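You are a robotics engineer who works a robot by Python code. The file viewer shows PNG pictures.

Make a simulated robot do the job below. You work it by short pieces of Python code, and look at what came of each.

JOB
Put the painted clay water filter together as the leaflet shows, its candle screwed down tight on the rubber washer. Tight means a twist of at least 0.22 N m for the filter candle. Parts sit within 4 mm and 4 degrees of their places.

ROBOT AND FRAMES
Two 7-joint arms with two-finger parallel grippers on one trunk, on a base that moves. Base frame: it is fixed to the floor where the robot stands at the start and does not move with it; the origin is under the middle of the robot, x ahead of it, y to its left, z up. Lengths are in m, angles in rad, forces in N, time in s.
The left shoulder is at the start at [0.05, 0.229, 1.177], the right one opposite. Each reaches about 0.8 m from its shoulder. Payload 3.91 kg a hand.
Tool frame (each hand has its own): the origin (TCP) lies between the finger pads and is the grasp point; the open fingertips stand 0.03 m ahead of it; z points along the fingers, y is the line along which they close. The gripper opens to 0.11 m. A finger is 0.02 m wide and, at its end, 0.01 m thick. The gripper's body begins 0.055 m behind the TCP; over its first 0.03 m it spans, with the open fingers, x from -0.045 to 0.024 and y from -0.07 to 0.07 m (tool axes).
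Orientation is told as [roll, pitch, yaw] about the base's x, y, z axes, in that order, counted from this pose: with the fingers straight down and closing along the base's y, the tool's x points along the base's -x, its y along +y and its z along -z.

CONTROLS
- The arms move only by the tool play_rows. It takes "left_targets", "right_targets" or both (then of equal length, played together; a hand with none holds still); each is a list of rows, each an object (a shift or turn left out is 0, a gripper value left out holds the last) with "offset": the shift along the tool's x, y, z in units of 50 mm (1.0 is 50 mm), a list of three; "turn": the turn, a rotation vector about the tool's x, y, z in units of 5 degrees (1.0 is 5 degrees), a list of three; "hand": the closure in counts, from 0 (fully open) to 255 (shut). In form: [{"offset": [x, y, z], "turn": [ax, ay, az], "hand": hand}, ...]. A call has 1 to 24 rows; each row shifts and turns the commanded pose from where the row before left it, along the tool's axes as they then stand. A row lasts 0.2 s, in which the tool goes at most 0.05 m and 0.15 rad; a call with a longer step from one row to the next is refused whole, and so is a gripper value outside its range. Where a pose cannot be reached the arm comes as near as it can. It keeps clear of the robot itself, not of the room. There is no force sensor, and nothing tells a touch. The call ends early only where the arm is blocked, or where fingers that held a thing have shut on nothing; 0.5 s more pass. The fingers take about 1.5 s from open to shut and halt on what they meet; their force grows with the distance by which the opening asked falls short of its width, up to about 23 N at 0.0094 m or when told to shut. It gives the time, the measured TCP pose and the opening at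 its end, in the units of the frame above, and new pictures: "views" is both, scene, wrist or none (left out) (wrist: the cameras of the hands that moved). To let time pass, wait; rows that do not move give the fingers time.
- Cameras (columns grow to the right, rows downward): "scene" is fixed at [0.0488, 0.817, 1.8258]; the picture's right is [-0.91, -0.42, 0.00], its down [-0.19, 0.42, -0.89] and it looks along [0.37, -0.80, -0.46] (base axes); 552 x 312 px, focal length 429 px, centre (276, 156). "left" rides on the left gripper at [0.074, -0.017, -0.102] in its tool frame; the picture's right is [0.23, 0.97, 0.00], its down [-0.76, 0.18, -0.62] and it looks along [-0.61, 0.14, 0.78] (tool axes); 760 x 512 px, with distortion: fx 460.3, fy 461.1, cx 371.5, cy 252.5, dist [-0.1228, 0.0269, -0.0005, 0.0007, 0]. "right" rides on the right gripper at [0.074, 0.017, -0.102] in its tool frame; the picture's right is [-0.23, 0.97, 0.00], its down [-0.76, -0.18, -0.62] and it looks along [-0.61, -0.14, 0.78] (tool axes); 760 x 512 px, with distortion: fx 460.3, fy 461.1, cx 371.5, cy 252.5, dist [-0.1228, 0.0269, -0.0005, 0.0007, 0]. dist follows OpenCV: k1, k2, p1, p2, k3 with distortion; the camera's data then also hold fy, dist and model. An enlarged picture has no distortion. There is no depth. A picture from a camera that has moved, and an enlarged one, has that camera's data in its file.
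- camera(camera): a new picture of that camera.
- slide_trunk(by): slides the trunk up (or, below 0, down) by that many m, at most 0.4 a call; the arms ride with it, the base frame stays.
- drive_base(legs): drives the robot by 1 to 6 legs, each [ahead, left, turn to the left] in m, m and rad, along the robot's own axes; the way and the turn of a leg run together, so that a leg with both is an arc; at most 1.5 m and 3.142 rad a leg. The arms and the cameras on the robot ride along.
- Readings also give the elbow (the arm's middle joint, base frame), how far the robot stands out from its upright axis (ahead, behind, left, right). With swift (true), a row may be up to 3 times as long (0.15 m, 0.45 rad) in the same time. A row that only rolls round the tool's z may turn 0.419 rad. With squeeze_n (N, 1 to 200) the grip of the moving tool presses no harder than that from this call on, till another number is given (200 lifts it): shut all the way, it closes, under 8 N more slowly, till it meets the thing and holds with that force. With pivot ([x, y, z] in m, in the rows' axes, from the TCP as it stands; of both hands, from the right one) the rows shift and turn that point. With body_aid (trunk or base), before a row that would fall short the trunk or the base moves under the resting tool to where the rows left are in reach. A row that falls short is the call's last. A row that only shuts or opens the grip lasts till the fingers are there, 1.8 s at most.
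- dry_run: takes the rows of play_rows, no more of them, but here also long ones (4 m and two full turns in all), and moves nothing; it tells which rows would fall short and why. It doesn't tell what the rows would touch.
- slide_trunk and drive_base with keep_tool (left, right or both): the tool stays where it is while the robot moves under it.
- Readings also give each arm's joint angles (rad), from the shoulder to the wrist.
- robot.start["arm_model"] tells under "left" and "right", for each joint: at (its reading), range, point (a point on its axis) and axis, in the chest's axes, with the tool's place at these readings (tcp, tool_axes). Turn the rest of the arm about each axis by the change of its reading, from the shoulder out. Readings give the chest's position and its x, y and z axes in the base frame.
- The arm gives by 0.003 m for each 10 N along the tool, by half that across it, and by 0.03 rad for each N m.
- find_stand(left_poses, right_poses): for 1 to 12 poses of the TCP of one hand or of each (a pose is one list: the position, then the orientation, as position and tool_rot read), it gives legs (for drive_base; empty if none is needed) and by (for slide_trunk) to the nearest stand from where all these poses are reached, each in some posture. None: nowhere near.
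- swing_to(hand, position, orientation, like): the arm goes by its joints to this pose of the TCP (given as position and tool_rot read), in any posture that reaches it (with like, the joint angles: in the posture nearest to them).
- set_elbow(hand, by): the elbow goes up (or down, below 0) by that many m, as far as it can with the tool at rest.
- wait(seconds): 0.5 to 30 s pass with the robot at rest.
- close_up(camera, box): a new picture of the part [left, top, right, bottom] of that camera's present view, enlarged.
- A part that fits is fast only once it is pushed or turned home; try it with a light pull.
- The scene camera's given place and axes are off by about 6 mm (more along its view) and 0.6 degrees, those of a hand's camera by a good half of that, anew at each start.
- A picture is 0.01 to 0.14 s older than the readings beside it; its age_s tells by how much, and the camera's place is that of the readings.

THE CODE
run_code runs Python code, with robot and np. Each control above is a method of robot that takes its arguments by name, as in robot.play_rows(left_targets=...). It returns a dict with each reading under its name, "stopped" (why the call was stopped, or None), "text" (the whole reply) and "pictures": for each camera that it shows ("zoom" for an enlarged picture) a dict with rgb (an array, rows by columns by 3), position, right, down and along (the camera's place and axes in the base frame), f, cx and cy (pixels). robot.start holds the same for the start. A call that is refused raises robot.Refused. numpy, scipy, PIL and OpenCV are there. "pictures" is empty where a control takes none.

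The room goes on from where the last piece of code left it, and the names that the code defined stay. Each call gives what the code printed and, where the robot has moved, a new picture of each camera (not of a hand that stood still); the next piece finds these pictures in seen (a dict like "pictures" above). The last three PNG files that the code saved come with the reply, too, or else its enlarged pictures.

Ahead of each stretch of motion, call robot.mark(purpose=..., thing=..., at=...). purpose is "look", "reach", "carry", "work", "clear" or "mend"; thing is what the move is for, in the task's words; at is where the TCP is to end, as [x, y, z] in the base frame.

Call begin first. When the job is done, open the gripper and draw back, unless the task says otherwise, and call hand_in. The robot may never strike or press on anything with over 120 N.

Request:
begin()

```text
The code runs in /workdir/runs/start0.
time: 0.0
left_position: [0.4127, -0.0574, 1.1658]
left_tool_rot: [0.0, 0.001, 0.0]
left_grip_width: 0.1098
left_joint angles: [1.983, 0.065, -1.511, 1.386, -1.18, 1.723, -1.777]
left_elbow: [0.3311, 0.2295, 1.3013]
right_position: [0.2848, -0.304, 1.1714]
right_tool_rot: [0.0, 0.001, -0.001]
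right_grip_width: 0.1101
right_joint angles: [-0.01, 1.988, 0.546, 2.218, -0.916, 1.698, -2.33]
right_elbow: [0.0688, -0.5076, 1.3133]
trunk travel left (down, up): [-0.397, 0.106]
robot x, y, heading: [0.0003, -0.0014, -0.002]
stands out: [0.458, 0.295, 0.295, 0.581]
chest position: [0.0001, 0.0005, 1.1762]
chest axes: [[1.0, 0.0, 0.0], [0.0, 1.0, 0.0], [0.0, 0.0, 1.0]]
at 0 s; pictures: scene, right, left
```

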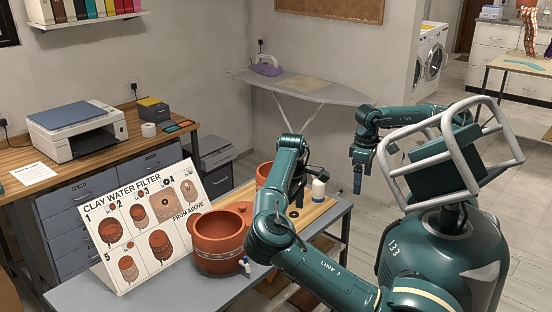

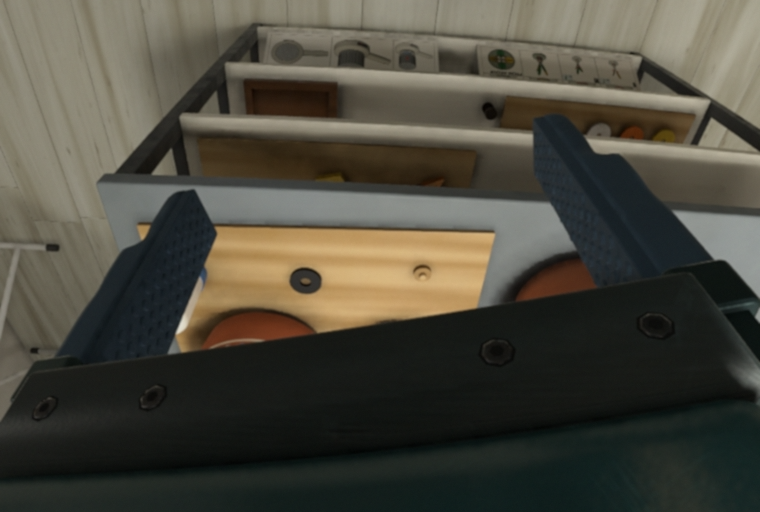

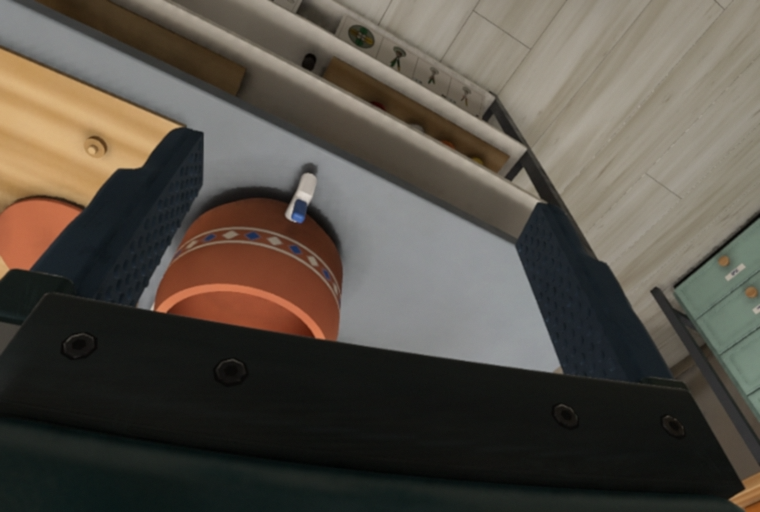

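```python
from PIL import Image
def sv(p,name):
    Image.fromarray(p['rgb'] if isinstance(p,dict) else p).save(name)
r=robot.close_up(camera='scene',box=[70,150,220,300]); sv(r['pictures']['zoom'],'a.png'); print(r['pictures']['zoom']['rgb'].shape)
r=robot.close_up(camera='scene',box=[170,150,370,290]); sv(r['pictures']['zoom'],'b.png')
print(r['text'])
print(robot.start.keys()); print(robot.start['arm_model'])
```

```text
(312, 552, 3)
2.23 times; it has an f, cx and cy of its own
dict_keys(['stopped', 'text', 'time', 'left_position', 'left_tool_rot', 'left_grip_width', 'left_joint angles', 'left_elbow', 'right_position', 'right_tool_rot', 'right_grip_width', 'right_joint angles', 'right_elbow', 'trunk travel left (down, up)', 'robot x, y, heading', 'stands out', 'chest position', 'chest axes', 'pictures', 'arm_model'])
{'left': {'at': [1.982, 0.06423, -1.51111, 1.38649, -1.17897, 1.72316, -1.77622], 'range': [[-1.15192, 2.96706], [-0.40143, 2.56563], [-2.56563, 2.56563], [0.03491, 2.51327], [-2.86234, 2.86234], [-2.00713, 2.00713], [-3.00197, 3.00197]], 'point': [[0.05, 0.1646, 0.0], [0.05, 0.229, 0.0], [0.1351, 0.235, 0.0371], [0.3343, 0.229, 0.1253], [0.3715, 0.141, 0.1474], [0.4127, -0.0563, 0.1784], [0.4127, -0.0564, 0.1234]], 'axis': [[0.0, -1.0, 0.0], [-0.3997, 0.0, 0.9166], [-0.9148, -0.0642, -0.3989], [0.4025, -0.0596, -0.9135], [-0.202, 0.9675, -0.1521], [0.9789, 0.2044, 0.0], [0.0, 0.0002, 1.0]], 'slides': [False, False, False, False, False, False, False], 'tcp': [0.4127, -0.0564, -0.0116], 'tool_axes': [[-1.0, -0.0004, 0.0], [-0.0004, 1.0, -0.0002], [0.0, -0.0002, -1.0]]}, 'right': {'at': [-0.011, 1.9881, 0.54559, 2.21762, -0.91682, 1.69751, -2.32984], 'range': [[-1.15192, 2.96706], [-0.40143, 2.56563], [-2.56563, 2.56563], [0.03491, 2.51327], [-2.86234, 2.86234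], [-2.00713, 2.00713], [-3.00197, 3.00197]], 'point': [[0.05, -0.1646, 0.0], [0.05, -0.229, 0.0], [0.0504, -0.314, 0.0377], [0.0686, -0.5082, 0.1349], [0.1446, -0.4513, 0.1592], [0.2841, -0.3046, 0.1851], [0.2841, -0.3046, 0.1301]], 'axis': [[0.0, -1.0, 0.0], [-0.9999, 0.0, 0.0109], [0.0044, -0.9142, 0.4052], [-0.5103, 0.3464, 0.7871], [0.6836, 0.7187, 0.1269], [-0.7246, 0.6892, -0.0002], [0.0006, 0.0003, -1.0]], 'slides': [False, False, False, False, False, False, False], 'tcp': [0.2842, -0.3046, -0.0049], 'tool_axes': [[-1.0, 0.0013, -0.0006], [0.0013, 1.0, 0.0003], [0.0006, 0.0003, -1.0]]}}
at 0 s; pictures: a.png, b.png
```

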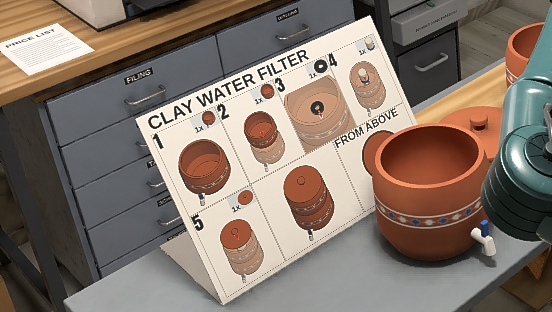

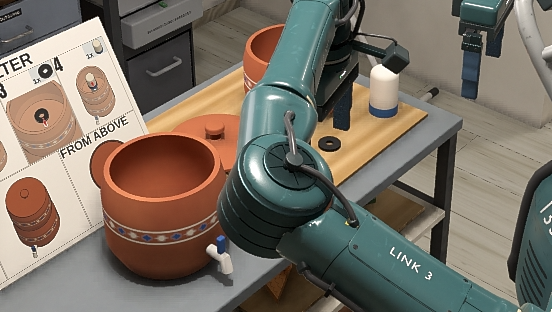

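```python
def zoom(cam,box,name,scale=2):
    r=robot.close_up(camera=cam,box=box); p=r['pictures']['zoom']
    im=Image.fromarray(p['rgb']); im=im.resize((int(im.width*scale),int(im.height*scale)),Image.LANCZOS); im.save(name); return p
zoom('scene',[75,185,165,240],'a.png',2.5)
zoom('scene',[125,165,215,220],'b.png',2.5)
zoom('scene',[95,225,205,290],'c.png',2.5)
```

```text
at 0 s; pictures: a.png, b.png, c.png
```

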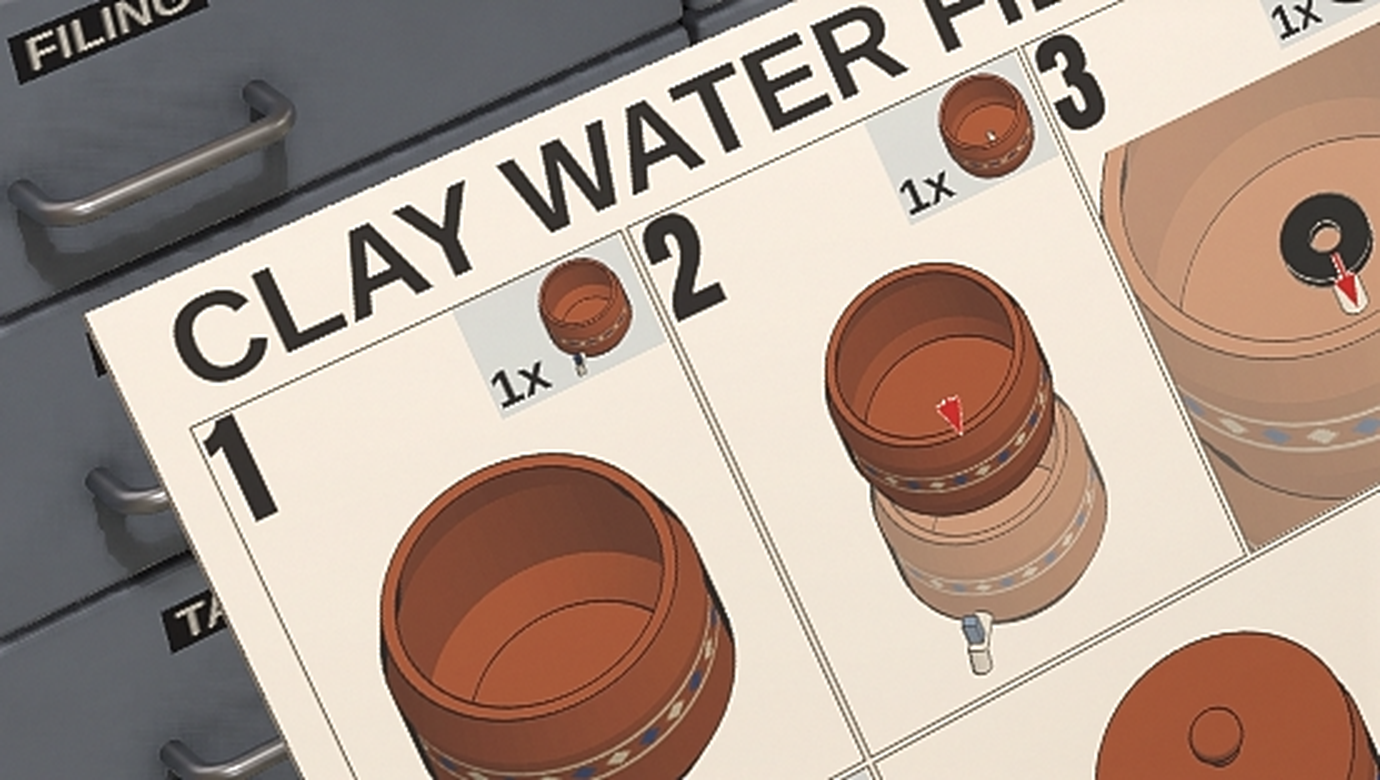

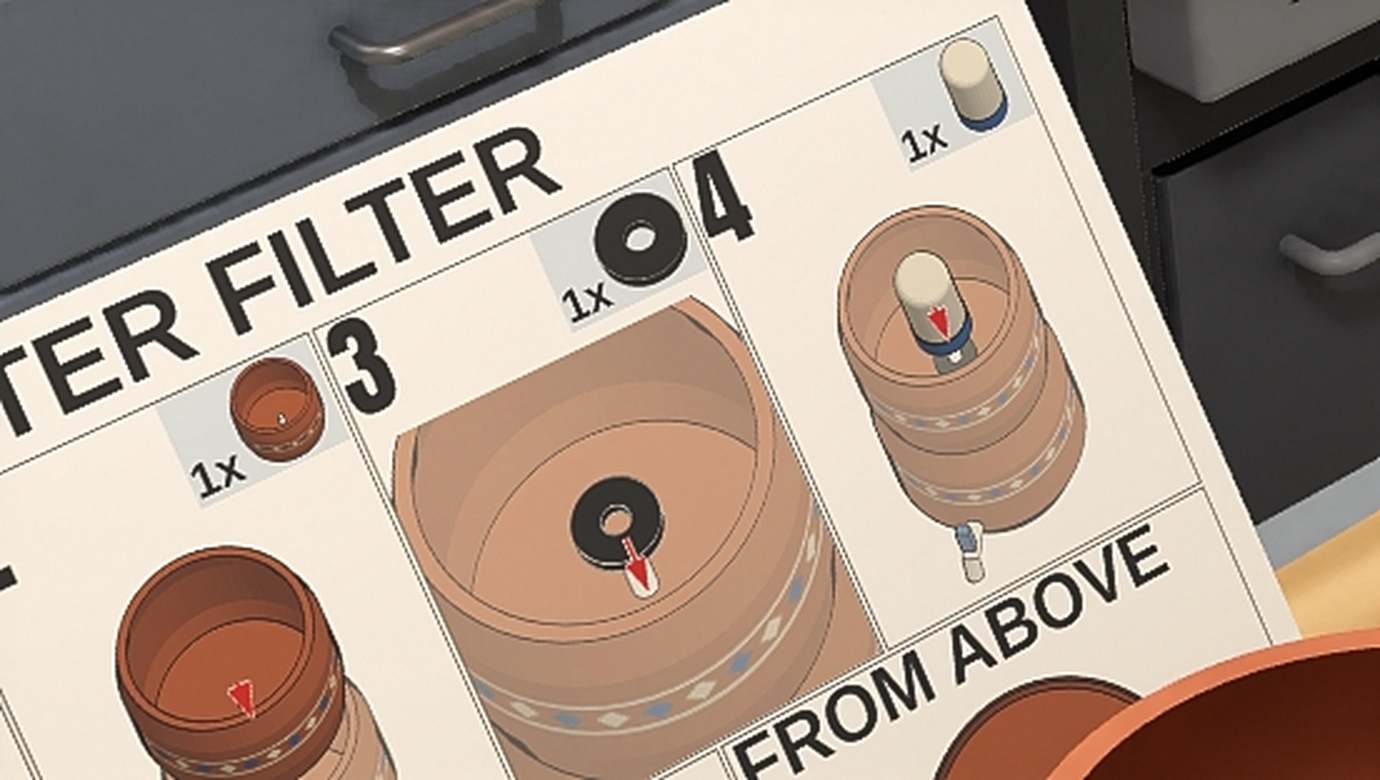

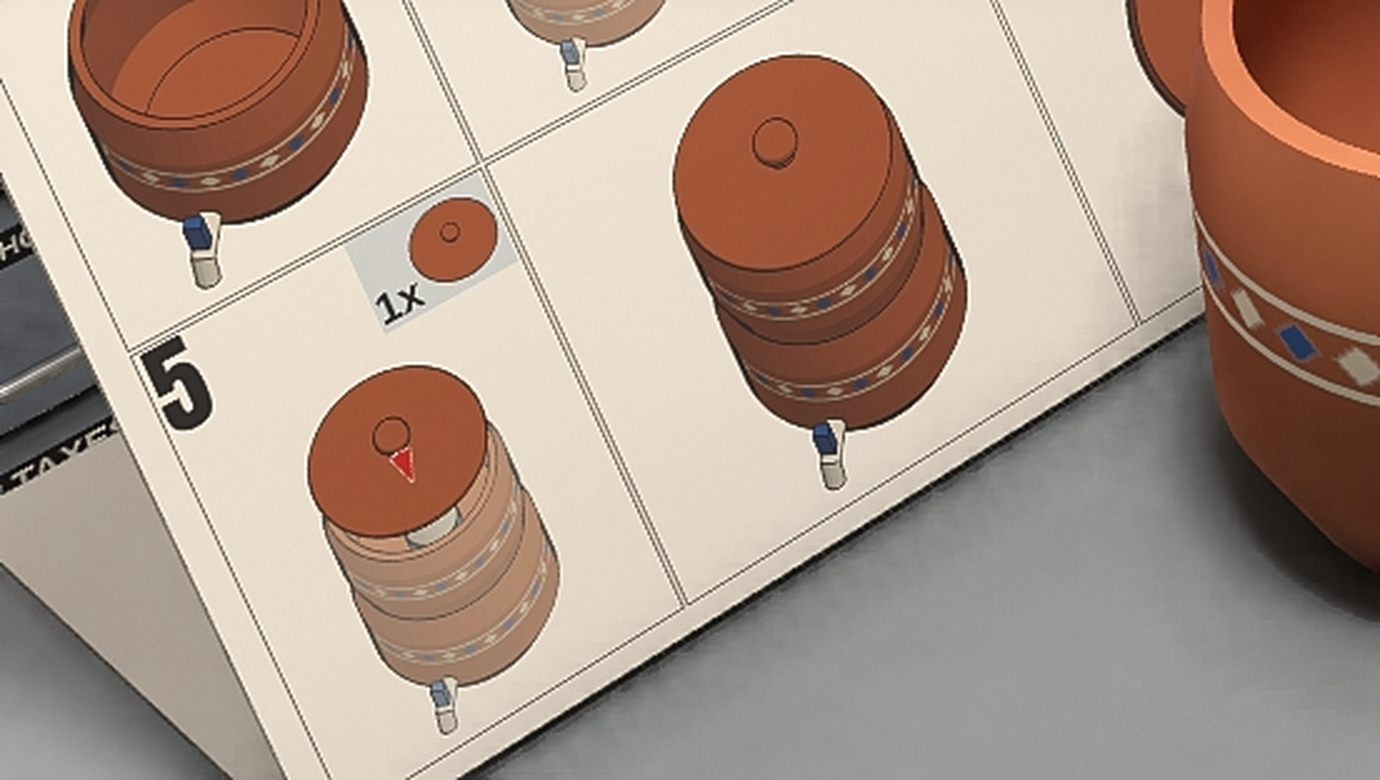

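```python
zr=zoom('right',[130,180,510,400],'a.png',1.7)
zl=zoom('left',[0,100,380,356],'b.png',1.7)
zs=zoom('scene',[250,150,360,230],'c.png',2.5)
for z in (zr,zl,zs): print({k:v for k,v in z.items() if k!='rgb'}, z['rgb'].shape)
```

```text
{'position': array([ 0.2084, -0.2867,  1.2735]), 'right': array([ 2.293e-01,  9.733e-01, -1.000e-04]), 'down': array([ 0.7617, -0.1794,  0.6227]), 'along': array([ 0.6061, -0.1428, -0.7825]), 'f': 884.5, 'cx': 487.4, 'cy': 178.9, 'age_s': 0.037} (511, 760, 3)
{'position': array([ 0.3382, -0.0745,  1.2672]), 'right': array([-2.284e-01,  9.736e-01,  5.000e-04]), 'down': array([0.7608, 0.1781, 0.624 ]), 'along': array([ 0.6074,  0.1429, -0.7815]), 'f': 837.5, 'cx': 744.3, 'cy': 304.5, 'age_s': 0.038} (511, 760, 3)
{'position': array([0.0488, 0.817 , 1.8258]), 'right': array([-0.9074, -0.4203,  0.    ]), 'down': array([-0.1945,  0.42  , -0.8864]), 'along': array([ 0.3725, -0.8043, -0.4629]), 'f': 1671.6, 'cx': 162.9, 'cy': 23.4, 'age_s': 0.078} (312, 552, 3)
at 0 s; pictures: a.png, b.png, c.png
```

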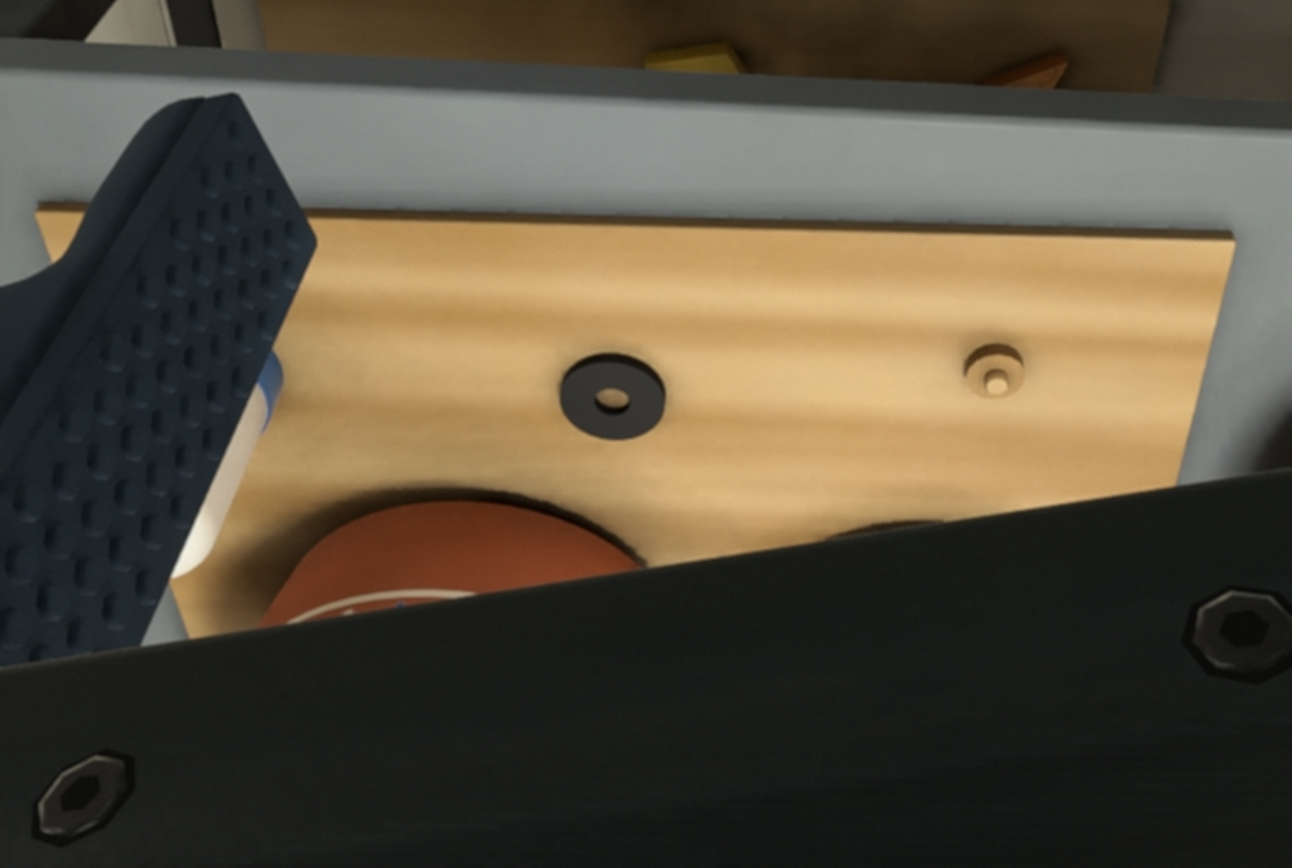

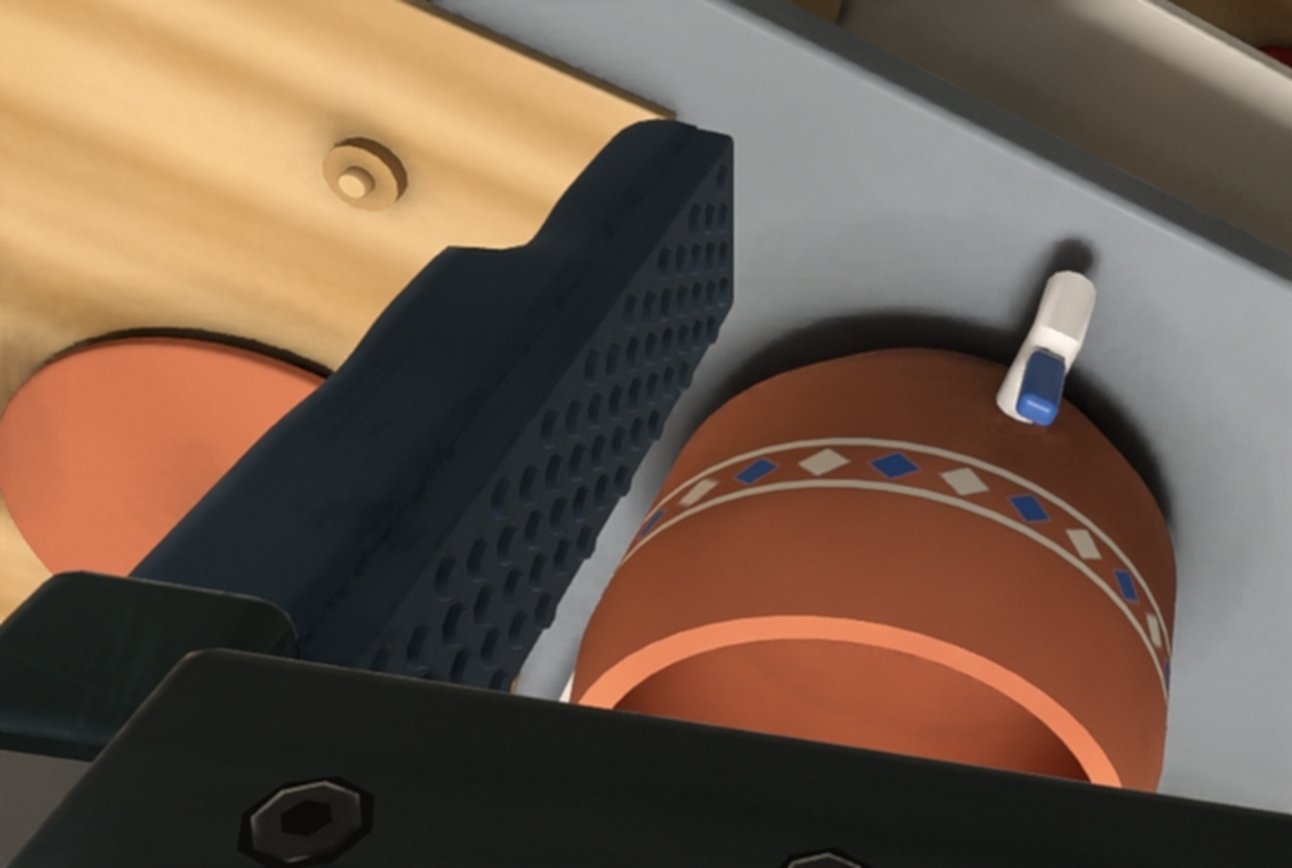

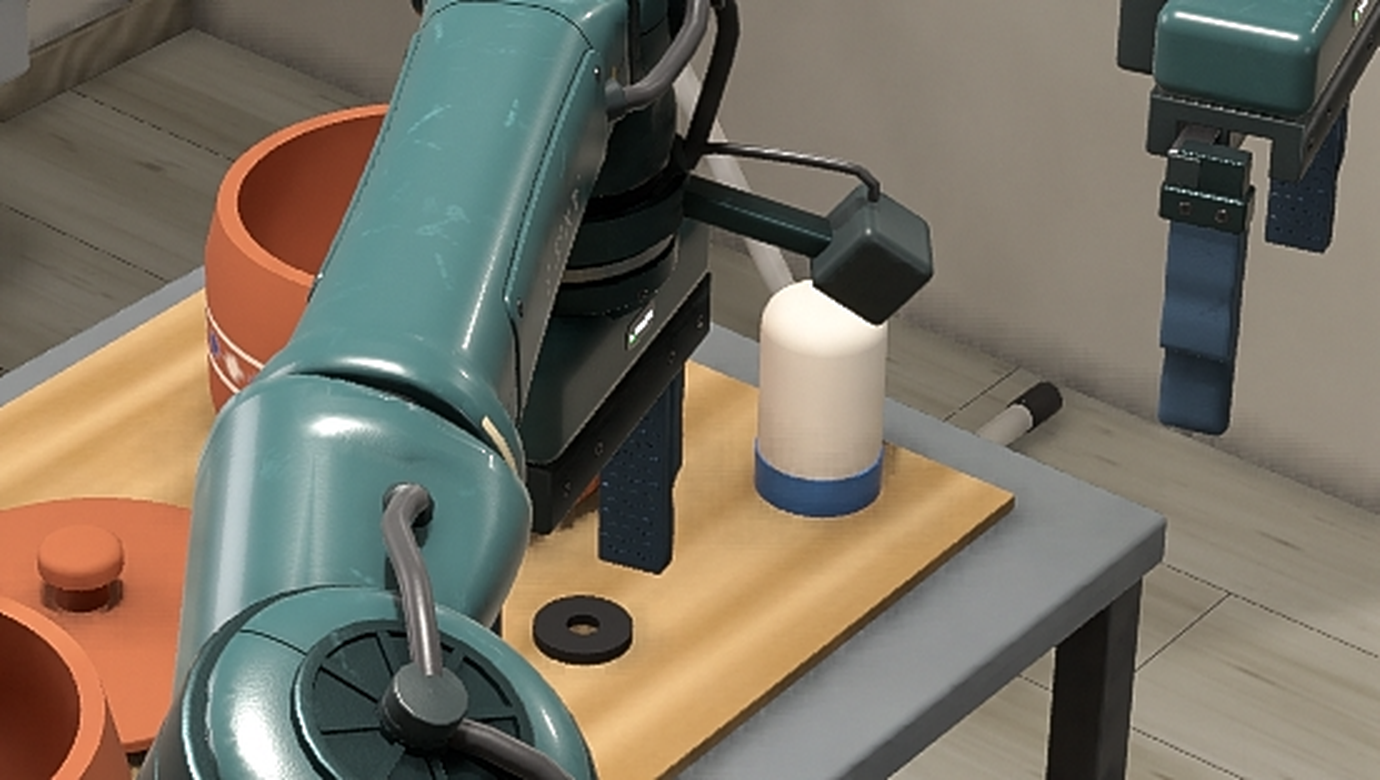

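```python
import cv2
from scipy.spatial.transform import Rotation as Rot
from scipy.optimize import least_squares
np.set_printoptions(precision=4,suppress=True,linewidth=160)
def ray(p,u,v,s=1):
    u=(u+0.5)/s-0.5 if s!=1 else u; v=(v+0.5)/s-0.5 if s!=1 else v
    if p.get('dist') is not None and np.any(np.array(p['dist'])!=0):
        K=np.array([[p['f'],0,p['cx']],[0,p.get('fy',p['f']),p['cy']],[0,0,1]])
        x,y=cv2.undistortPointsIter(np.array([[[u,v]]],float),K,np.array(p['dist'],float),None,None,(3,100,1e-9))[0,0]
    else:
        x=(u-p['cx'])/p['f']; y=(v-p['cy'])/p.get('fy',p['f'])
    d=np.array(p['along'])+x*np.array(p['right'])+y*np.array(p['down'])
    return np.array(p['position'],float),d/np.linalg.norm(d)
def onz(p,u,v,z,s=1):
    o,d=ray(p,u,v,s); return o+d*(z-o[2])/d[2]
def proj(p,X):
    X=np.atleast_2d(X)-np.array(p['position'])
    z=X@np.array(p['along']); x=X@np.array(p['right'])/z; y=X@np.array(p['down'])/z
    if p.get('dist') is not None:
        k1,k2,p1,p2,k3=p['dist']; r2=x*x+y*y; g=1+k1*r2+k2*r2**2+k3*r2**3
        x,y=x*g+2*p1*x*y+p2*(r2+2*x*x), y*g+p1*(r2+2*y*y)+2*p2*x*y
    return np.stack([p['cx']+p['f']*x,p['cy']+p.get('fy',p['f'])*y],1)
def tri(*rays):
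    A=np.zeros((3,3));b=np.zeros(3)
    for o,d in rays:
        M=np.eye(3)-np.outer(d,d);A+=M;b+=M@o
    X=np.linalg.solve(A,b)
    return X,[round(float(np.linalg.norm(np.cross(X-o,d))),4) for o,d in rays]
S0=robot.start['pictures']
print({k:v for k,v in S0['left'].items() if k!='rgb'})
print('washer top',tri(ray(zr,613,398,1.7),ray(zs,583,624,2.5)))
print('peg',tri(ray(zr,996,383,1.7),ray(zl,353,184,1.7)))
print('board corner',tri(ray(zr,38,211,1.7),ray(zs,1014,494,2.5)))
print('board corner2',tri(ray(zr,1235,239,1.7),ray(zl,677,120,1.7)))
print('table corner',tri(ray(S0['right'],98,181),ray(zs,1165,522,2.5)))
```

```text
{'position': array([ 0.3382, -0.0745,  1.2672]), 'right': array([-0.2284,  0.9736,  0.0005]), 'down': array([0.7608, 0.1781, 0.624 ]), 'along': array([ 0.6074,  0.1429, -0.7815]), 'f': 460.3, 'cx': 371.5, 'cy': 252.5, 'fy': 461.1, 'dist': array([-0.1228,  0.0269, -0.0005,  0.0007,  0.    ]), 'model': 'radial', 'age_s': 0.038}
washer top (array([ 0.5587, -0.4523,  0.8572]), [0.0023, 0.0023])
peg (array([ 0.6001, -0.3133,  0.8398]), [0.0028, 0.0028])
board corner (array([ 0.4316, -0.6129,  0.8585]), [0.0016, 0.0016])
board corner2 (array([ 0.5625, -0.2165,  0.8248]), [0.002, 0.002])
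table corner (array([ 0.3722, -0.6326,  0.85  ]), [0.0011, 0.0011])
at 0 s; pictures: none, as the robot has not moved
```

```python
zs2=zoom('scene',[180,192,272,284],'a.png',2.5)
zs3=zoom('scene',[180,197,272,249],'b.png',2.5)
for z in (zs2,zs3): print({k:v for k,v in z.items() if k!='rgb'}, z['rgb'].shape)
```

```text
{'position': array([0.0488, 0.817 , 1.8258]), 'right': array([-0.9074, -0.4203,  0.    ]), 'down': array([-0.1945,  0.42  , -0.8864]), 'along': array([ 0.3725, -0.8043, -0.4629]), 'f': 1453.5, 'cx': 445.6, 'cy': -122.1, 'age_s': 0.078} (312, 552, 3)
{'position': array([0.0488, 0.817 , 1.8258]), 'right': array([-0.9074, -0.4203,  0.    ]), 'down': array([-0.1945,  0.42  , -0.8864]), 'along': array([ 0.3725, -0.8043, -0.4629]), 'f': 2571.6, 'cx': 576.0, 'cy': -246.0, 'age_s': 0.078} (312, 552, 3)
at 0 s; pictures: a.png, b.png
```

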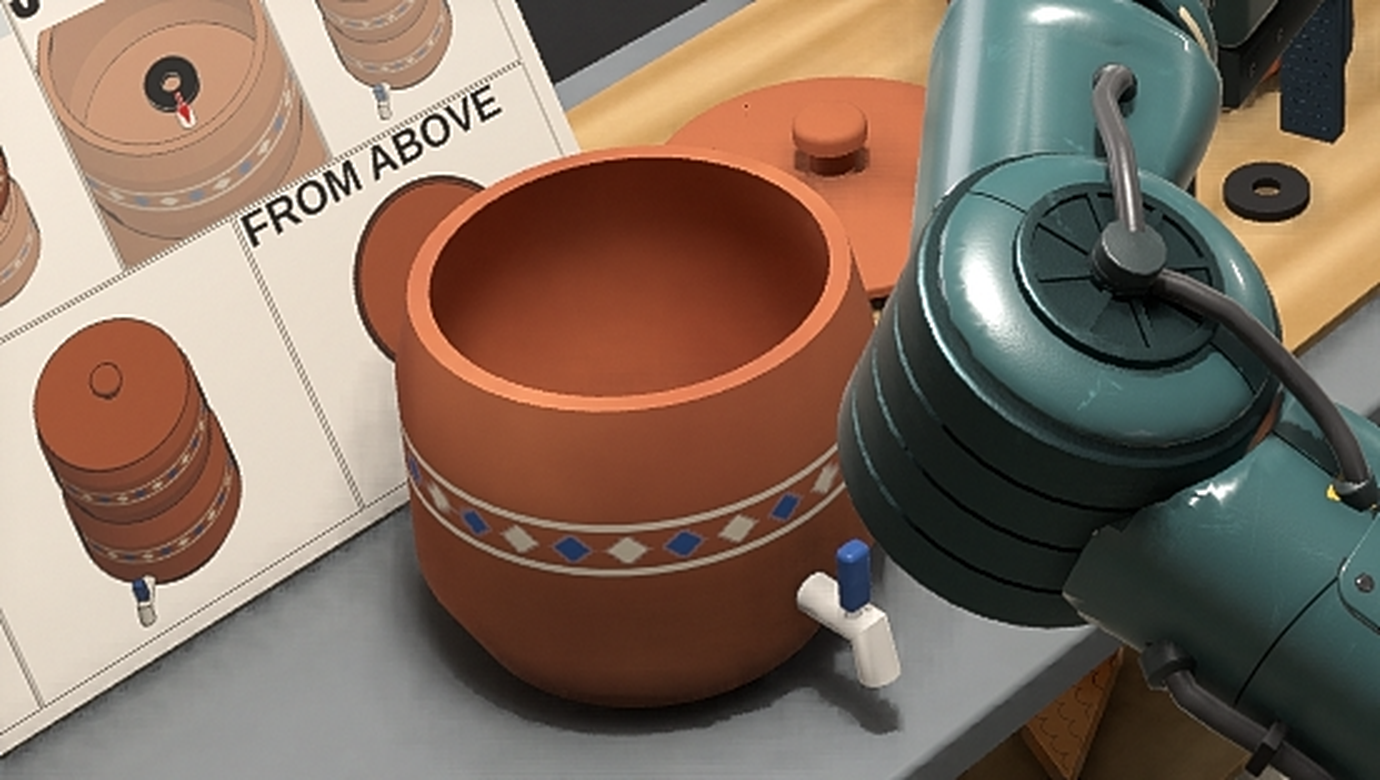

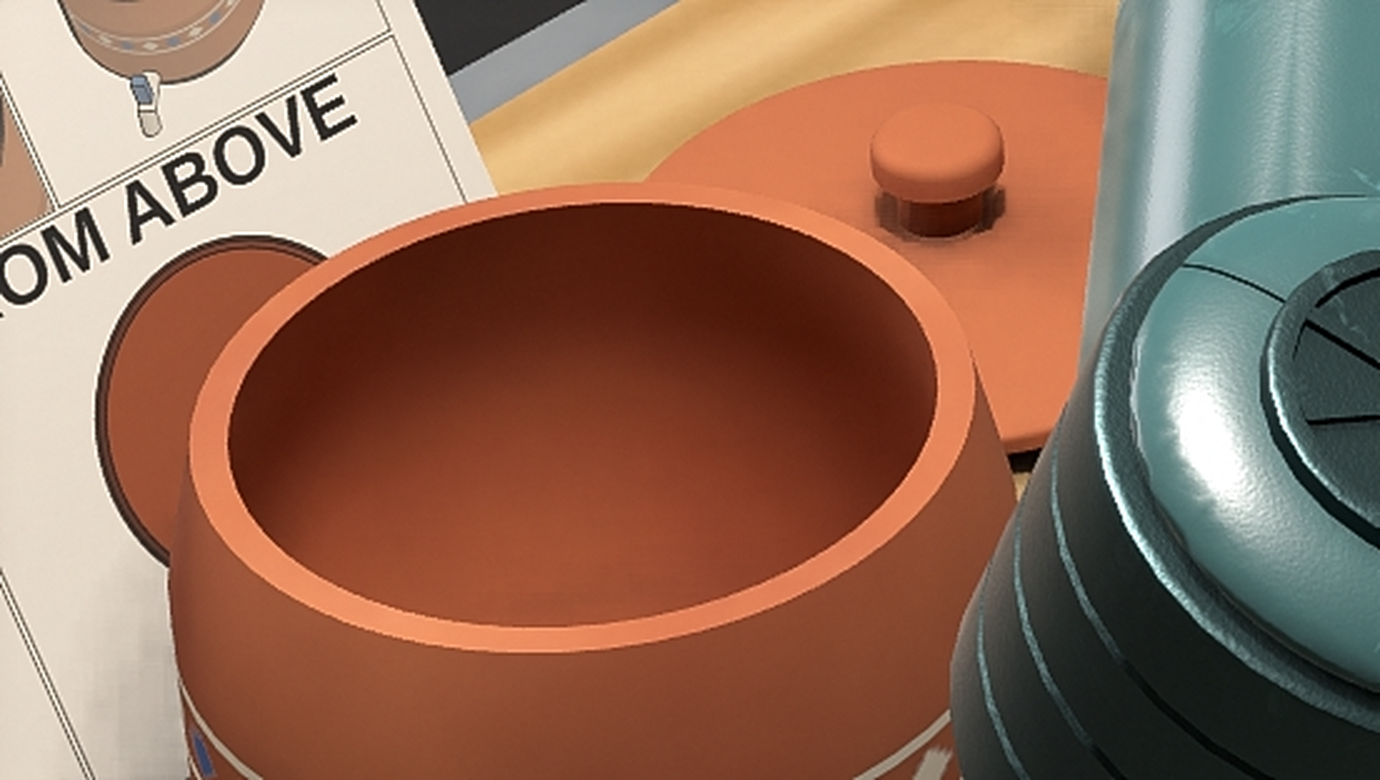

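```python
def circ(P):
    P=np.array(P)[:,:2];A=np.c_[2*P,np.ones(len(P))];s=np.linalg.lstsq(A,(P**2).sum(1),rcond=None)[0]
    r=np.sqrt(s[2]+s[0]**2+s[1]**2);return np.array([s[0],s[1],r,np.std(np.linalg.norm(P-s[:2],axis=1))])
so=[(190,450),(976,385),(620,182),(540,653),(300,274),(400,639),(800,590),(900,260)]
si=[(229,440),(937,385),(620,203),(540,627)]
lo=[(580,700),(680,638),(810,616),(950,640),(1050,694),(1120,785)]
li=[(615,706),(700,655),(810,639),(950,665),(1040,720),(1090,782)]
for z in (0.96,0.98,1.0,1.02):
    print(z,circ([onz(zs3,*q,z,2.5) for q in so]),circ([onz(zs3,*q,z,2.5) for q in si]),circ([onz(zl,*q,z,1.7) for q in lo]),circ([onz(zl,*q,z,1.7) for q in li]))
print('tap top',tri(ray(zs2,853,546,2.5),ray(zl,1037,408,1.7)))
print('candle base', onz(zs,818,482,0.85,2.5), 'w',np.linalg.norm(onz(zs,755,482,0.85,2.5)-onz(zs,882,482,0.85,2.5)))
c=onz(zs,818,482,0.85,2.5)
for h in (0.02,0.1,0.11,0.12): print(h,proj(zs,c+[0,0,h])*2.5)
print('washer',onz(zs,583,624,0.857,2.5),np.linalg.norm(onz(zs,533,627,0.857,2.5)-onz(zs,633,622,0.857,2.5)))
print('lid',onz(zs3,940,215,0.868,2.5),'knob w',np.linalg.norm(onz(zs3,871,160,0.89,2.5)-onz(zs3,1004,155,0.89,2.5)))
for z in (0.96,0.98,1.0): print('upper',circ([onz(zs,*q,z,2.5) for q in [(385,104),(300,120),(240,160),(216,208),(240,257),(305,290)]]))
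```

```text
0.96 [ 0.7129 -0.1612  0.0867  0.0006] [ 0.7124 -0.1613  0.0783  0.0001] [ 0.7332 -0.1225  0.0921  0.0009] [ 0.7336 -0.1229  0.083   0.0004]
0.98 [ 0.6975 -0.1386  0.0847  0.0006] [ 0.697  -0.1387  0.0765  0.0001] [ 0.7075 -0.1194  0.0861  0.0008] [ 0.7078 -0.1198  0.0776  0.0004]
1.0 [ 0.6822 -0.116   0.0827  0.0006] [ 0.6817 -0.1161  0.0747  0.0001] [ 0.6818 -0.1162  0.0801  0.0008] [ 0.6821 -0.1166  0.0722  0.0003]
1.02 [ 0.6668 -0.0934  0.0807  0.0006] [ 0.6664 -0.0935  0.0729  0.0001] [ 0.6561 -0.1131  0.0741  0.0007] [ 0.6564 -0.1135  0.0668  0.0003]
tap top (array([ 0.5736, -0.0854,  0.9314]), [0.0012, 0.0012])
candle base [ 0.5147 -0.6011  0.85  ] w 0.053667540627407286
0.02 [[819.6021 441.5252]]
0.1 [[828.4825 277.4365]]
0.11 [[829.6195 256.4272]]
0.12 [[830.7627 235.3041]]
washer [ 0.5613 -0.4552  0.857 ] 0.04005140286532354
lid [ 0.7425 -0.3734  0.868 ] knob w 0.033924427204780984
upper [ 0.6844 -0.5738  0.0886  0.001 ]
upper [ 0.6697 -0.5417  0.0866  0.001 ]
upper [ 0.655  -0.5095  0.0845  0.0009]
at 0 s; pictures: none, as the robot has not moved
```

```python
from scipy.spatial.transform import Slerp
R0=np.diag([-1.,1,-1])
def RR(rpy): return Rot.from_euler('xyz',rpy).as_matrix()@R0
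def rpy(R): return Rot.from_matrix(R@R0).as_euler('xyz')
def Rz(a): return Rot.from_euler('z',a).as_matrix()
d2r=np.pi/180
st=dict(robot.start)
cmd={h:(np.array(st[h+'_position'],float),RR(st[h+'_tool_rot'])) for h in ('left','right')}
def path(p0,Ra,wps,v=0.045,w=0.14,blend=0.04,ease=True):
    # wps: list of (pos,R). dense polyline with rounded corners -> timed samples
    P=[np.array(p0,float)]+[np.array(q[0],float) for q in wps]; Rs=[Ra]+[q[1] for q in wps]
    T=[0]
    for i in range(1,len(P)):
        T.append(T[-1]+max(np.linalg.norm(P[i]-P[i-1])/v,Rot.from_matrix(Rs[i-1].T@Rs[i]).magnitude()/w,1e-3))
    T=np.array(T);P=np.array(P);sl=Slerp(T,Rot.from_matrix(np.array(Rs)))
    lin=lambda t:np.array([np.interp(t,T,P[:,k]) for k in range(3)])
    def pos(t):
        for i in range(1,len(T)-1):
            b=min(blend/v,(T[i]-T[i-1])/2,(T[i+1]-T[i])/2)
            if abs(t-T[i])<b:
                s=(t-T[i]+b)/(2*b);return (1-s)**2*lin(T[i]-b)+2*s*(1-s)*P[i]+s*s*lin(T[i]+b)
        return lin(t)
    L=T[-1];n=1
    while True:
        sp=np.array([min(1,0.4*(i+1),0.4*(n-i)) if ease else 1 for i in range(n)])
        if sp.sum()>=L:break
        n+=1
    ts=np.minimum(np.cumsum(sp)/sp.sum()*L,L)
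    return [(pos(t),sl(t).as_matrix()) for t in ts]
def torows(p,R,poses,hand=None):
    rows=[]
    for i,(q,Q) in enumerate(poses):
        row={'offset':(R.T@(q-p)/0.05).tolist(),'turn':(Rot.from_matrix(R.T@Q).as_rotvec()/(5*d2r)).tolist()}
        hv=hand[i] if isinstance(hand,(list,np.ndarray)) else hand
        if hv is not None: row['hand']=int(round(hv))
        rows.append(row);p,R=q,Q
    return rows
log=[]
def show(r,h):
    p=np.array(r[h+'_position']);R=RR(r[h+'_tool_rot'])
    print('t',r['time'],h,p,np.array(r[h+'_tool_rot']),'w',r[h+'_grip_width'],'stopped',r['stopped'])
    print('   err mm',(p-cmd[h][0])*1000,'rot',Rot.from_matrix(R@cmd[h][1].T).as_rotvec(),'q',r[h+'_joint angles'],'elbow',r[h+'_elbow'],'chest',r['chest position'])
def go(h,wps,hand=None,dry=False,views=None,kw={},**k):
    global st
    ps=path(*cmd[h],wps,**k);rows=torows(*cmd[h],ps,hand)
    if dry:
        print(len(rows),'rows',robot.dry_run(**{h+'_targets':rows})['text']);return
    assert len(rows)<=24,len(rows)
    a={h+'_targets':rows,**kw}
    if views:a['views']=views
    r=robot.play_rows(**a);cmd[h]=ps[-1];st=r;log.append(r);show(r,h);return r
AM=robot.start['arm_model']
def fk(h,q):
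    m=AM[h];R=np.eye(3);t=np.zeros(3);pts=[]
    for i in range(7):
        a=np.array(m['axis'][i]);a=a/np.linalg.norm(a);p=np.array(m['point'][i]);pts.append(R@p+t)
        Q=Rot.from_rotvec(a*(q[i]-m['at'][i])).as_matrix()
        t=R@(p-Q@p)+t;R=R@Q
    return R@np.array(m['tcp'])+t,R@np.array(m['tool_axes']).T,np.array(pts)
# table edge
for p,q in ((S0['right'],(100,182)),(S0['right'],(540,201)),(S0['right'],(755,215)),(S0['left'],(100,40)),(S0['left'],(510,240))):
    print(onz(p,*q,0.845))
for q in ((118,297),(192,252),(75,206),(192,158),(45,293),(353,202)): print('leaflet/table',onz(S0['scene'],*q,0.845))
RL=Rz(-63*d2r)@RR([0,-58*d2r,0]);print(RL[:,2])
go('left',[([0.36,0.20,1.13],Rz(-30*d2r)@RR([0,-30*d2r,0])),([0.30,0.33,1.05],RL)],dry=True)
print(robot.find_stand(right_poses=[[0.68,-0.116,1.26,0,0,0],[0.68,-0.116,1.05,0,0,0],[0.7425,-0.373,0.89,0,0,0],[0.515,-0.6,0.93,0,0,0],[0.56,-0.453,0.88,0,0,0],[0.62,-0.58,0.96,0,0,0]])['text'])
```

```text
[ 0.3746 -0.6347  0.845 ]
[ 0.5122 -0.1661  0.845 ]
[0.5906 0.1    0.845 ]
[ 0.4838 -0.2922  0.845 ]
[0.6117 0.155  0.845 ]
leaflet/table [0.8847 0.1525 0.845 ]
leaflet/table [ 0.8003 -0.114   0.845 ]
leaflet/table [ 1.3917 -0.1498  0.845 ]
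leaflet/table [ 1.2026 -0.695   0.845 ]
leaflet/table [1.0995 0.2341 0.845 ]
leaflet/table [ 0.3803 -0.6501  0.845 ]
[ 0.385  -0.7556 -0.5299]
13 rows left hand would fall short: row 9, 10, 11, 12, 13 (row 9: joint 4, 7 at its end (1 is at the shoulder); short by 0.008 m and 0.035 rad; another posture of the arm reaches the last pose; with body_aid the robot looks for a place from which the rows are in reach)
legs: [[0.225, 0.0, 0.0], [0.0, 0.0, 0.262]]
by: 0.0
at 0 s; pictures: scene
```

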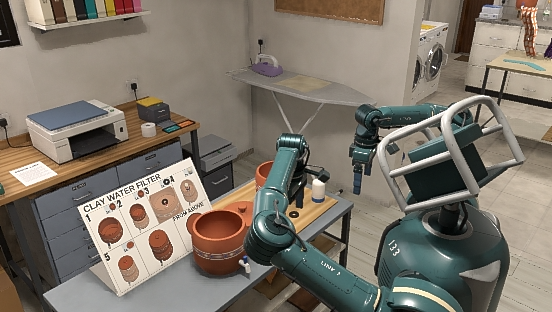

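```python
def ik(h,p,R,q0,chest,wreg=0.003,qref=None):
    rg=np.array(AM[h]['range']);q0=np.clip(np.array(q0,float),rg[:,0]+1e-3,rg[:,1]-1e-3)
    qr=q0 if qref is None else np.array(qref)
    def f(q):
        a,B,_=fk(h,q);return np.r_[(a+chest-p),0.3*Rot.from_matrix(B@R.T).as_rotvec(),wreg*(q-qr)]
    s=least_squares(f,q0,bounds=(rg[:,0],rg[:,1]));q=s.x
    return q,np.linalg.norm(s.fun[:6]),fk(h,q)[2][3]+chest,np.min(np.minimum(q-rg[:,0],rg[:,1]-q))
ch0=np.array([0,0,1.1762]);ql=np.array(st['left_joint angles']);qr=np.array(st['right_joint angles'])
def follow(h,p,R,wps,q,chest,verbose=False):
    worst=0;mm=9
    for a,B in path(p,R,wps):
        q,e,el,m=ik(h,a,B,q,chest);worst=max(worst,e);mm=min(mm,m)
        if verbose:print(a,q,round(e,4),el)
    print('end q',q,'elbow',el,'worst',round(worst,4),'margin',round(mm,2));return q
for P,yaw,pit in (([0.38,0.28,1.0],-65,55),([0.40,0.30,1.02],-60,55),([0.36,0.22,1.0],-55,55),([0.36,0.25,1.0],-50,50),([0.30,0.36,1.0],0,0)):
    R=Rz(yaw*d2r)@RR([0,-pit*d2r,0]);print(P,yaw,pit)
    follow('left',*cmd['left'],[(P,R)],ql,ch0);go('left',[(P,R)],dry=True)
```

```text
[0.38, 0.28, 1.0] -65 55
end q [ 2.1457  1.4362 -2.5656  2.355  -2.0533  0.2755 -3.002 ] elbow [0.1031 0.5348 1.1906] worst 0.1061 margin 0.0
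12 rows left hand would fall short: row 9, 10, 11, 12 (row 9: joint 7 at its end (1 is at the shoulder); short by 0.018 m and 0.07 rad; another posture of the arm reaches the last pose; with body_aid the robot looks for a place from which the rows are in reach)
[0.4, 0.3, 1.02] -60 55
end q [ 2.2675  1.4752 -2.5656  2.3337 -1.9482  0.3731 -3.002 ] elbow [0.0918 0.5366 1.1893] worst 0.1065 margin 0.0
12 rows left hand would fall short: row 9, 10, 11, 12 (row 9: joint 7 at its end (1 is at the shoulder); short by 0.016 m and 0.052 rad; another posture of the arm reaches the last pose; with body_aid the robot looks for a place from which the rows are in reach)
[0.36, 0.22, 1.0] -55 55
end q [ 2.2296  1.532  -2.5656  2.4592 -1.963   0.3966 -3.002 ] elbow [0.0784 0.5384 1.177 ] worst 0.0335 margin 0.0
12 rows left hand would fall short: row 11, 12 (row 11: joint 7 at its end (1 is at the shoulder); short by 0.02 m and 0.087 rad; another posture of the arm reaches the last pose; with body_aid the robot looks for a place from which the rows are in reach)
[0.36, 0.25, 1.0] -50 50
end q [-0.2297  2.2237 -0.3573  2.3962 -2.0275 -0.1913 -2.7026] elbow [0.1099 0.4795 1.35  ] worst 0.0003 margin 0.04
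11 rows left hand would fall short: row 10 (row 10: joint 7 at its end (1 is at the shoulder); short by 0.018 m and 0.07 rad; another posture of the arm reaches the last pose; with body_aid the robot looks for a place from which the rows are in reach)
[0.3, 0.36, 1.0] 0 0
end q [ 1.7509  1.6058 -1.6936  2.3119 -1.5367  1.6172 -2.4343] elbow [0.0593 0.5395 1.1754] worst 0.0 margin 0.18
12 rows every row is in reach
at 0 s; pictures: scene
```

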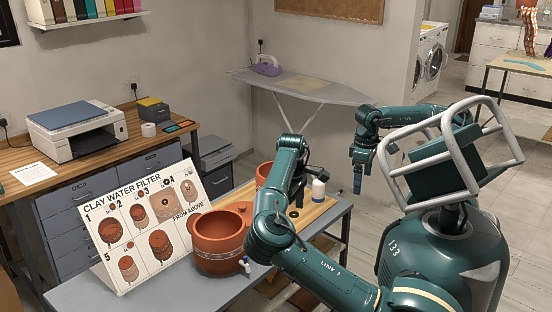

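```python
def lookR(P,target,roll):
    dt=np.array([-0.47,0.05,0.88]);dt/=np.linalg.norm(dt);R=R0.copy()
    for _ in range(5):
        c=np.array(P)+R@np.array([0.074,-0.017,-0.102]);d=target-c;d/=np.linalg.norm(d)
        a=R0@dt;ax=np.cross(a,d);R=Rot.from_rotvec(d*roll).as_matrix()@Rot.from_rotvec(ax/np.linalg.norm(ax)*np.arccos(a@d)).as_matrix()@R0
    return R
for P in ([0.30,0.25,1.03],[0.27,0.22,1.02]):
  for roll in (-20,0,20):
    R=lookR(P,np.array([0.49,-0.116,1.03]),roll*d2r);print(P,roll,rpy(R),R[:,2],'wrist',P-0.19*R[:,2])
    follow('left',*cmd['left'],[(P,R)],ql,ch0);go('left',[(P,R)],dry=True)
```

```text
[0.3, 0.25, 1.03] -20 [-1.3141 -0.5249 -0.0463] [ 0.0824 -0.9721 -0.2197] wrist [0.2843 0.4347 1.0718]
end q [-0.0237  0.3661  0.5846  2.1371 -1.1642  1.8962 -3.002 ] elbow [0.0599 0.3503 0.8904] worst 0.0004 margin 0.0
12 rows left hand would fall short: row 9 (row 9: joint 7 at its end (1 is at the shoulder); short by 0.012 m and 0.052 rad; another posture of the arm reaches the last pose; with body_aid the robot looks for a place from which the rows are in reach)
[0.3, 0.25, 1.03] 0 [-1.0577 -0.817  -0.2081] [ 0.1701 -0.9264 -0.336 ] wrist [0.2677 0.426  1.0938]
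end q [ 0.1203  0.3046  0.6445  2.304  -1.2719  2.0071 -3.002 ] elbow [0.1009 0.3335 0.8881] worst 0.0416 margin 0.0
12 rows left hand would fall short: row 9, 11, 12 (row 9: joint 7 at its end (1 is at the shoulder); short by 0.012 m and 0.052 rad; another posture of the arm reaches the last pose; with body_aid the robot looks for a place from which the rows are in reach)
[0.3, 0.25, 1.03] 20 [-0.6102 -1.0467 -0.5721] [ 0.2864 -0.8659 -0.4101] wrist [0.2456 0.4145 1.1079]
end q [ 2.1754  1.5603 -2.5656  2.5133 -1.7742  0.268  -3.002 ] elbow [0.0712 0.5389 1.1704] worst 0.1168 margin 0.0
12 rows left hand would fall short: row 9, 10, 11, 12 (row 9: joint 4, 7 at its end (1 is at the shoulder); short by 0.009 m and 0.035 rad; another posture of the arm reaches the last pose; with body_aid the robot looks for a place from which the rows are in reach)
[0.27, 0.22, 1.02] -20 [-1.2885 -0.6107  0.0432] [ 0.2011 -0.9526 -0.2282] wrist [0.2318 0.401  1.0634]
end q [ 2.8302  2.5656 -2.5656  2.3957 -1.1386  1.501  -3.002 ] elbow [-0.0119  0.407   0.9292] worst 0.0363 margin 0.0
12 rows left hand would fall short: row 10, 11, 12 (row 10: joint 4, 7 at its end (1 is at the shoulder); short by 0.033 m and 0.14 rad; another posture of the arm reaches the last pose; with body_aid the robot looks for a place from which the rows are in reach)
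[0.27, 0.22, 1.02] 0 [-1.0043 -0.8969 -0.1454] [ 0.2926 -0.8957 -0.3349] wrist [0.2144 0.3902 1.0836]
end q [ 2.9671  2.5656 -2.5656  2.5133 -1.3041  1.5633 -3.002 ] elbow [0.0224 0.407  0.9231] worst 0.0656 margin 0.0
12 rows left hand would fall short: row 7, 8, 9, 10, 11, 12 (row 7: joint 4 at its end (1 is at the shoulder); short by 0.005 m and 0.017 rad; another posture of the arm reaches the last pose; with body_aid the robot looks for a place from which the rows are in reach)
[0.27, 0.22, 1.02] 20 [-0.4796 -1.1064 -0.5843] [ 0.4071 -0.8224 -0.3973] wrist [0.1926 0.3763 1.0955]
end q [ 0.2131  2.0695 -0.9361  2.5133 -2.6047 -0.4855 -2.3484] elbow [0.0332 0.509  1.3099] worst 0.0586 margin 0.0
12 rows left hand would fall short: row 7, 8, 9, 10, 11, 12 (row 7: joint 4 at its end (1 is at the shoulder); short by 0.019 m and 0.07 rad; the last pose is in reach with the trunk moved by 0.05 m; with body_aid the robot looks for a place from which the rows are in reach)
at 0 s; pictures: scene
```

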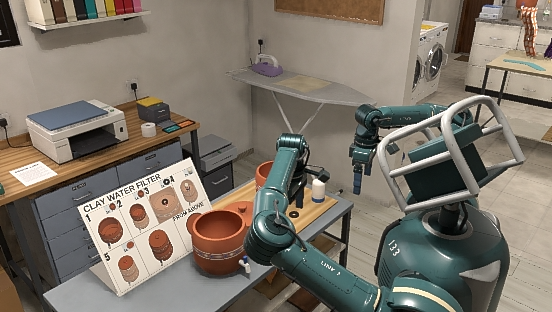

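```python
W=[([0.25,0.38,1.0],RR([0,10*d2r,0]))]
go('left',W,dry=True)
```

```text
13 rows every row is in reach
at 0 s; pictures: scene
```

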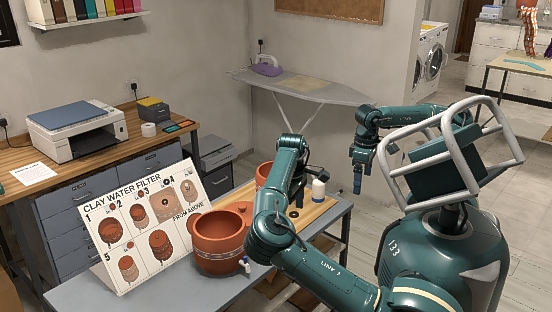

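```python
def cu(cam,box): return robot.close_up(camera=cam,box=box)['pictures']['zoom']
ref0={'rf':cu('scene',[320,150,412,202]),'lf':cu('scene',[260,175,352,227]),'R':cu('right',[0,0,760,512]),'L':cu('left',[0,0,760,512])}
robot.mark(purpose='clear',thing='left arm out of the way of the filter',at=[0.25,0.38,1.0])
r=go('left',W)
zs4=zoom('scene',[232,152,342,226],'a.png',2.5)
zs5=zoom('scene',[232,155,324,212],'b.png',2.5)
```

```text
t 3.1 left [0.2504 0.3812 0.9999] [-0.001  0.172 -0.002] w 0.1098 stopped None
   err mm [ 0.4  1.2 -0.1] rot [-0.001  -0.0025 -0.0018] q [1.653, 1.712, -1.606, 2.327, -1.445, 1.751, -2.517] elbow [0.0259, 0.5393, 1.1721] chest [-0.0001, -0.0006, 1.1768]
at 3 s; pictures: scene, left, a.png, b.png
```

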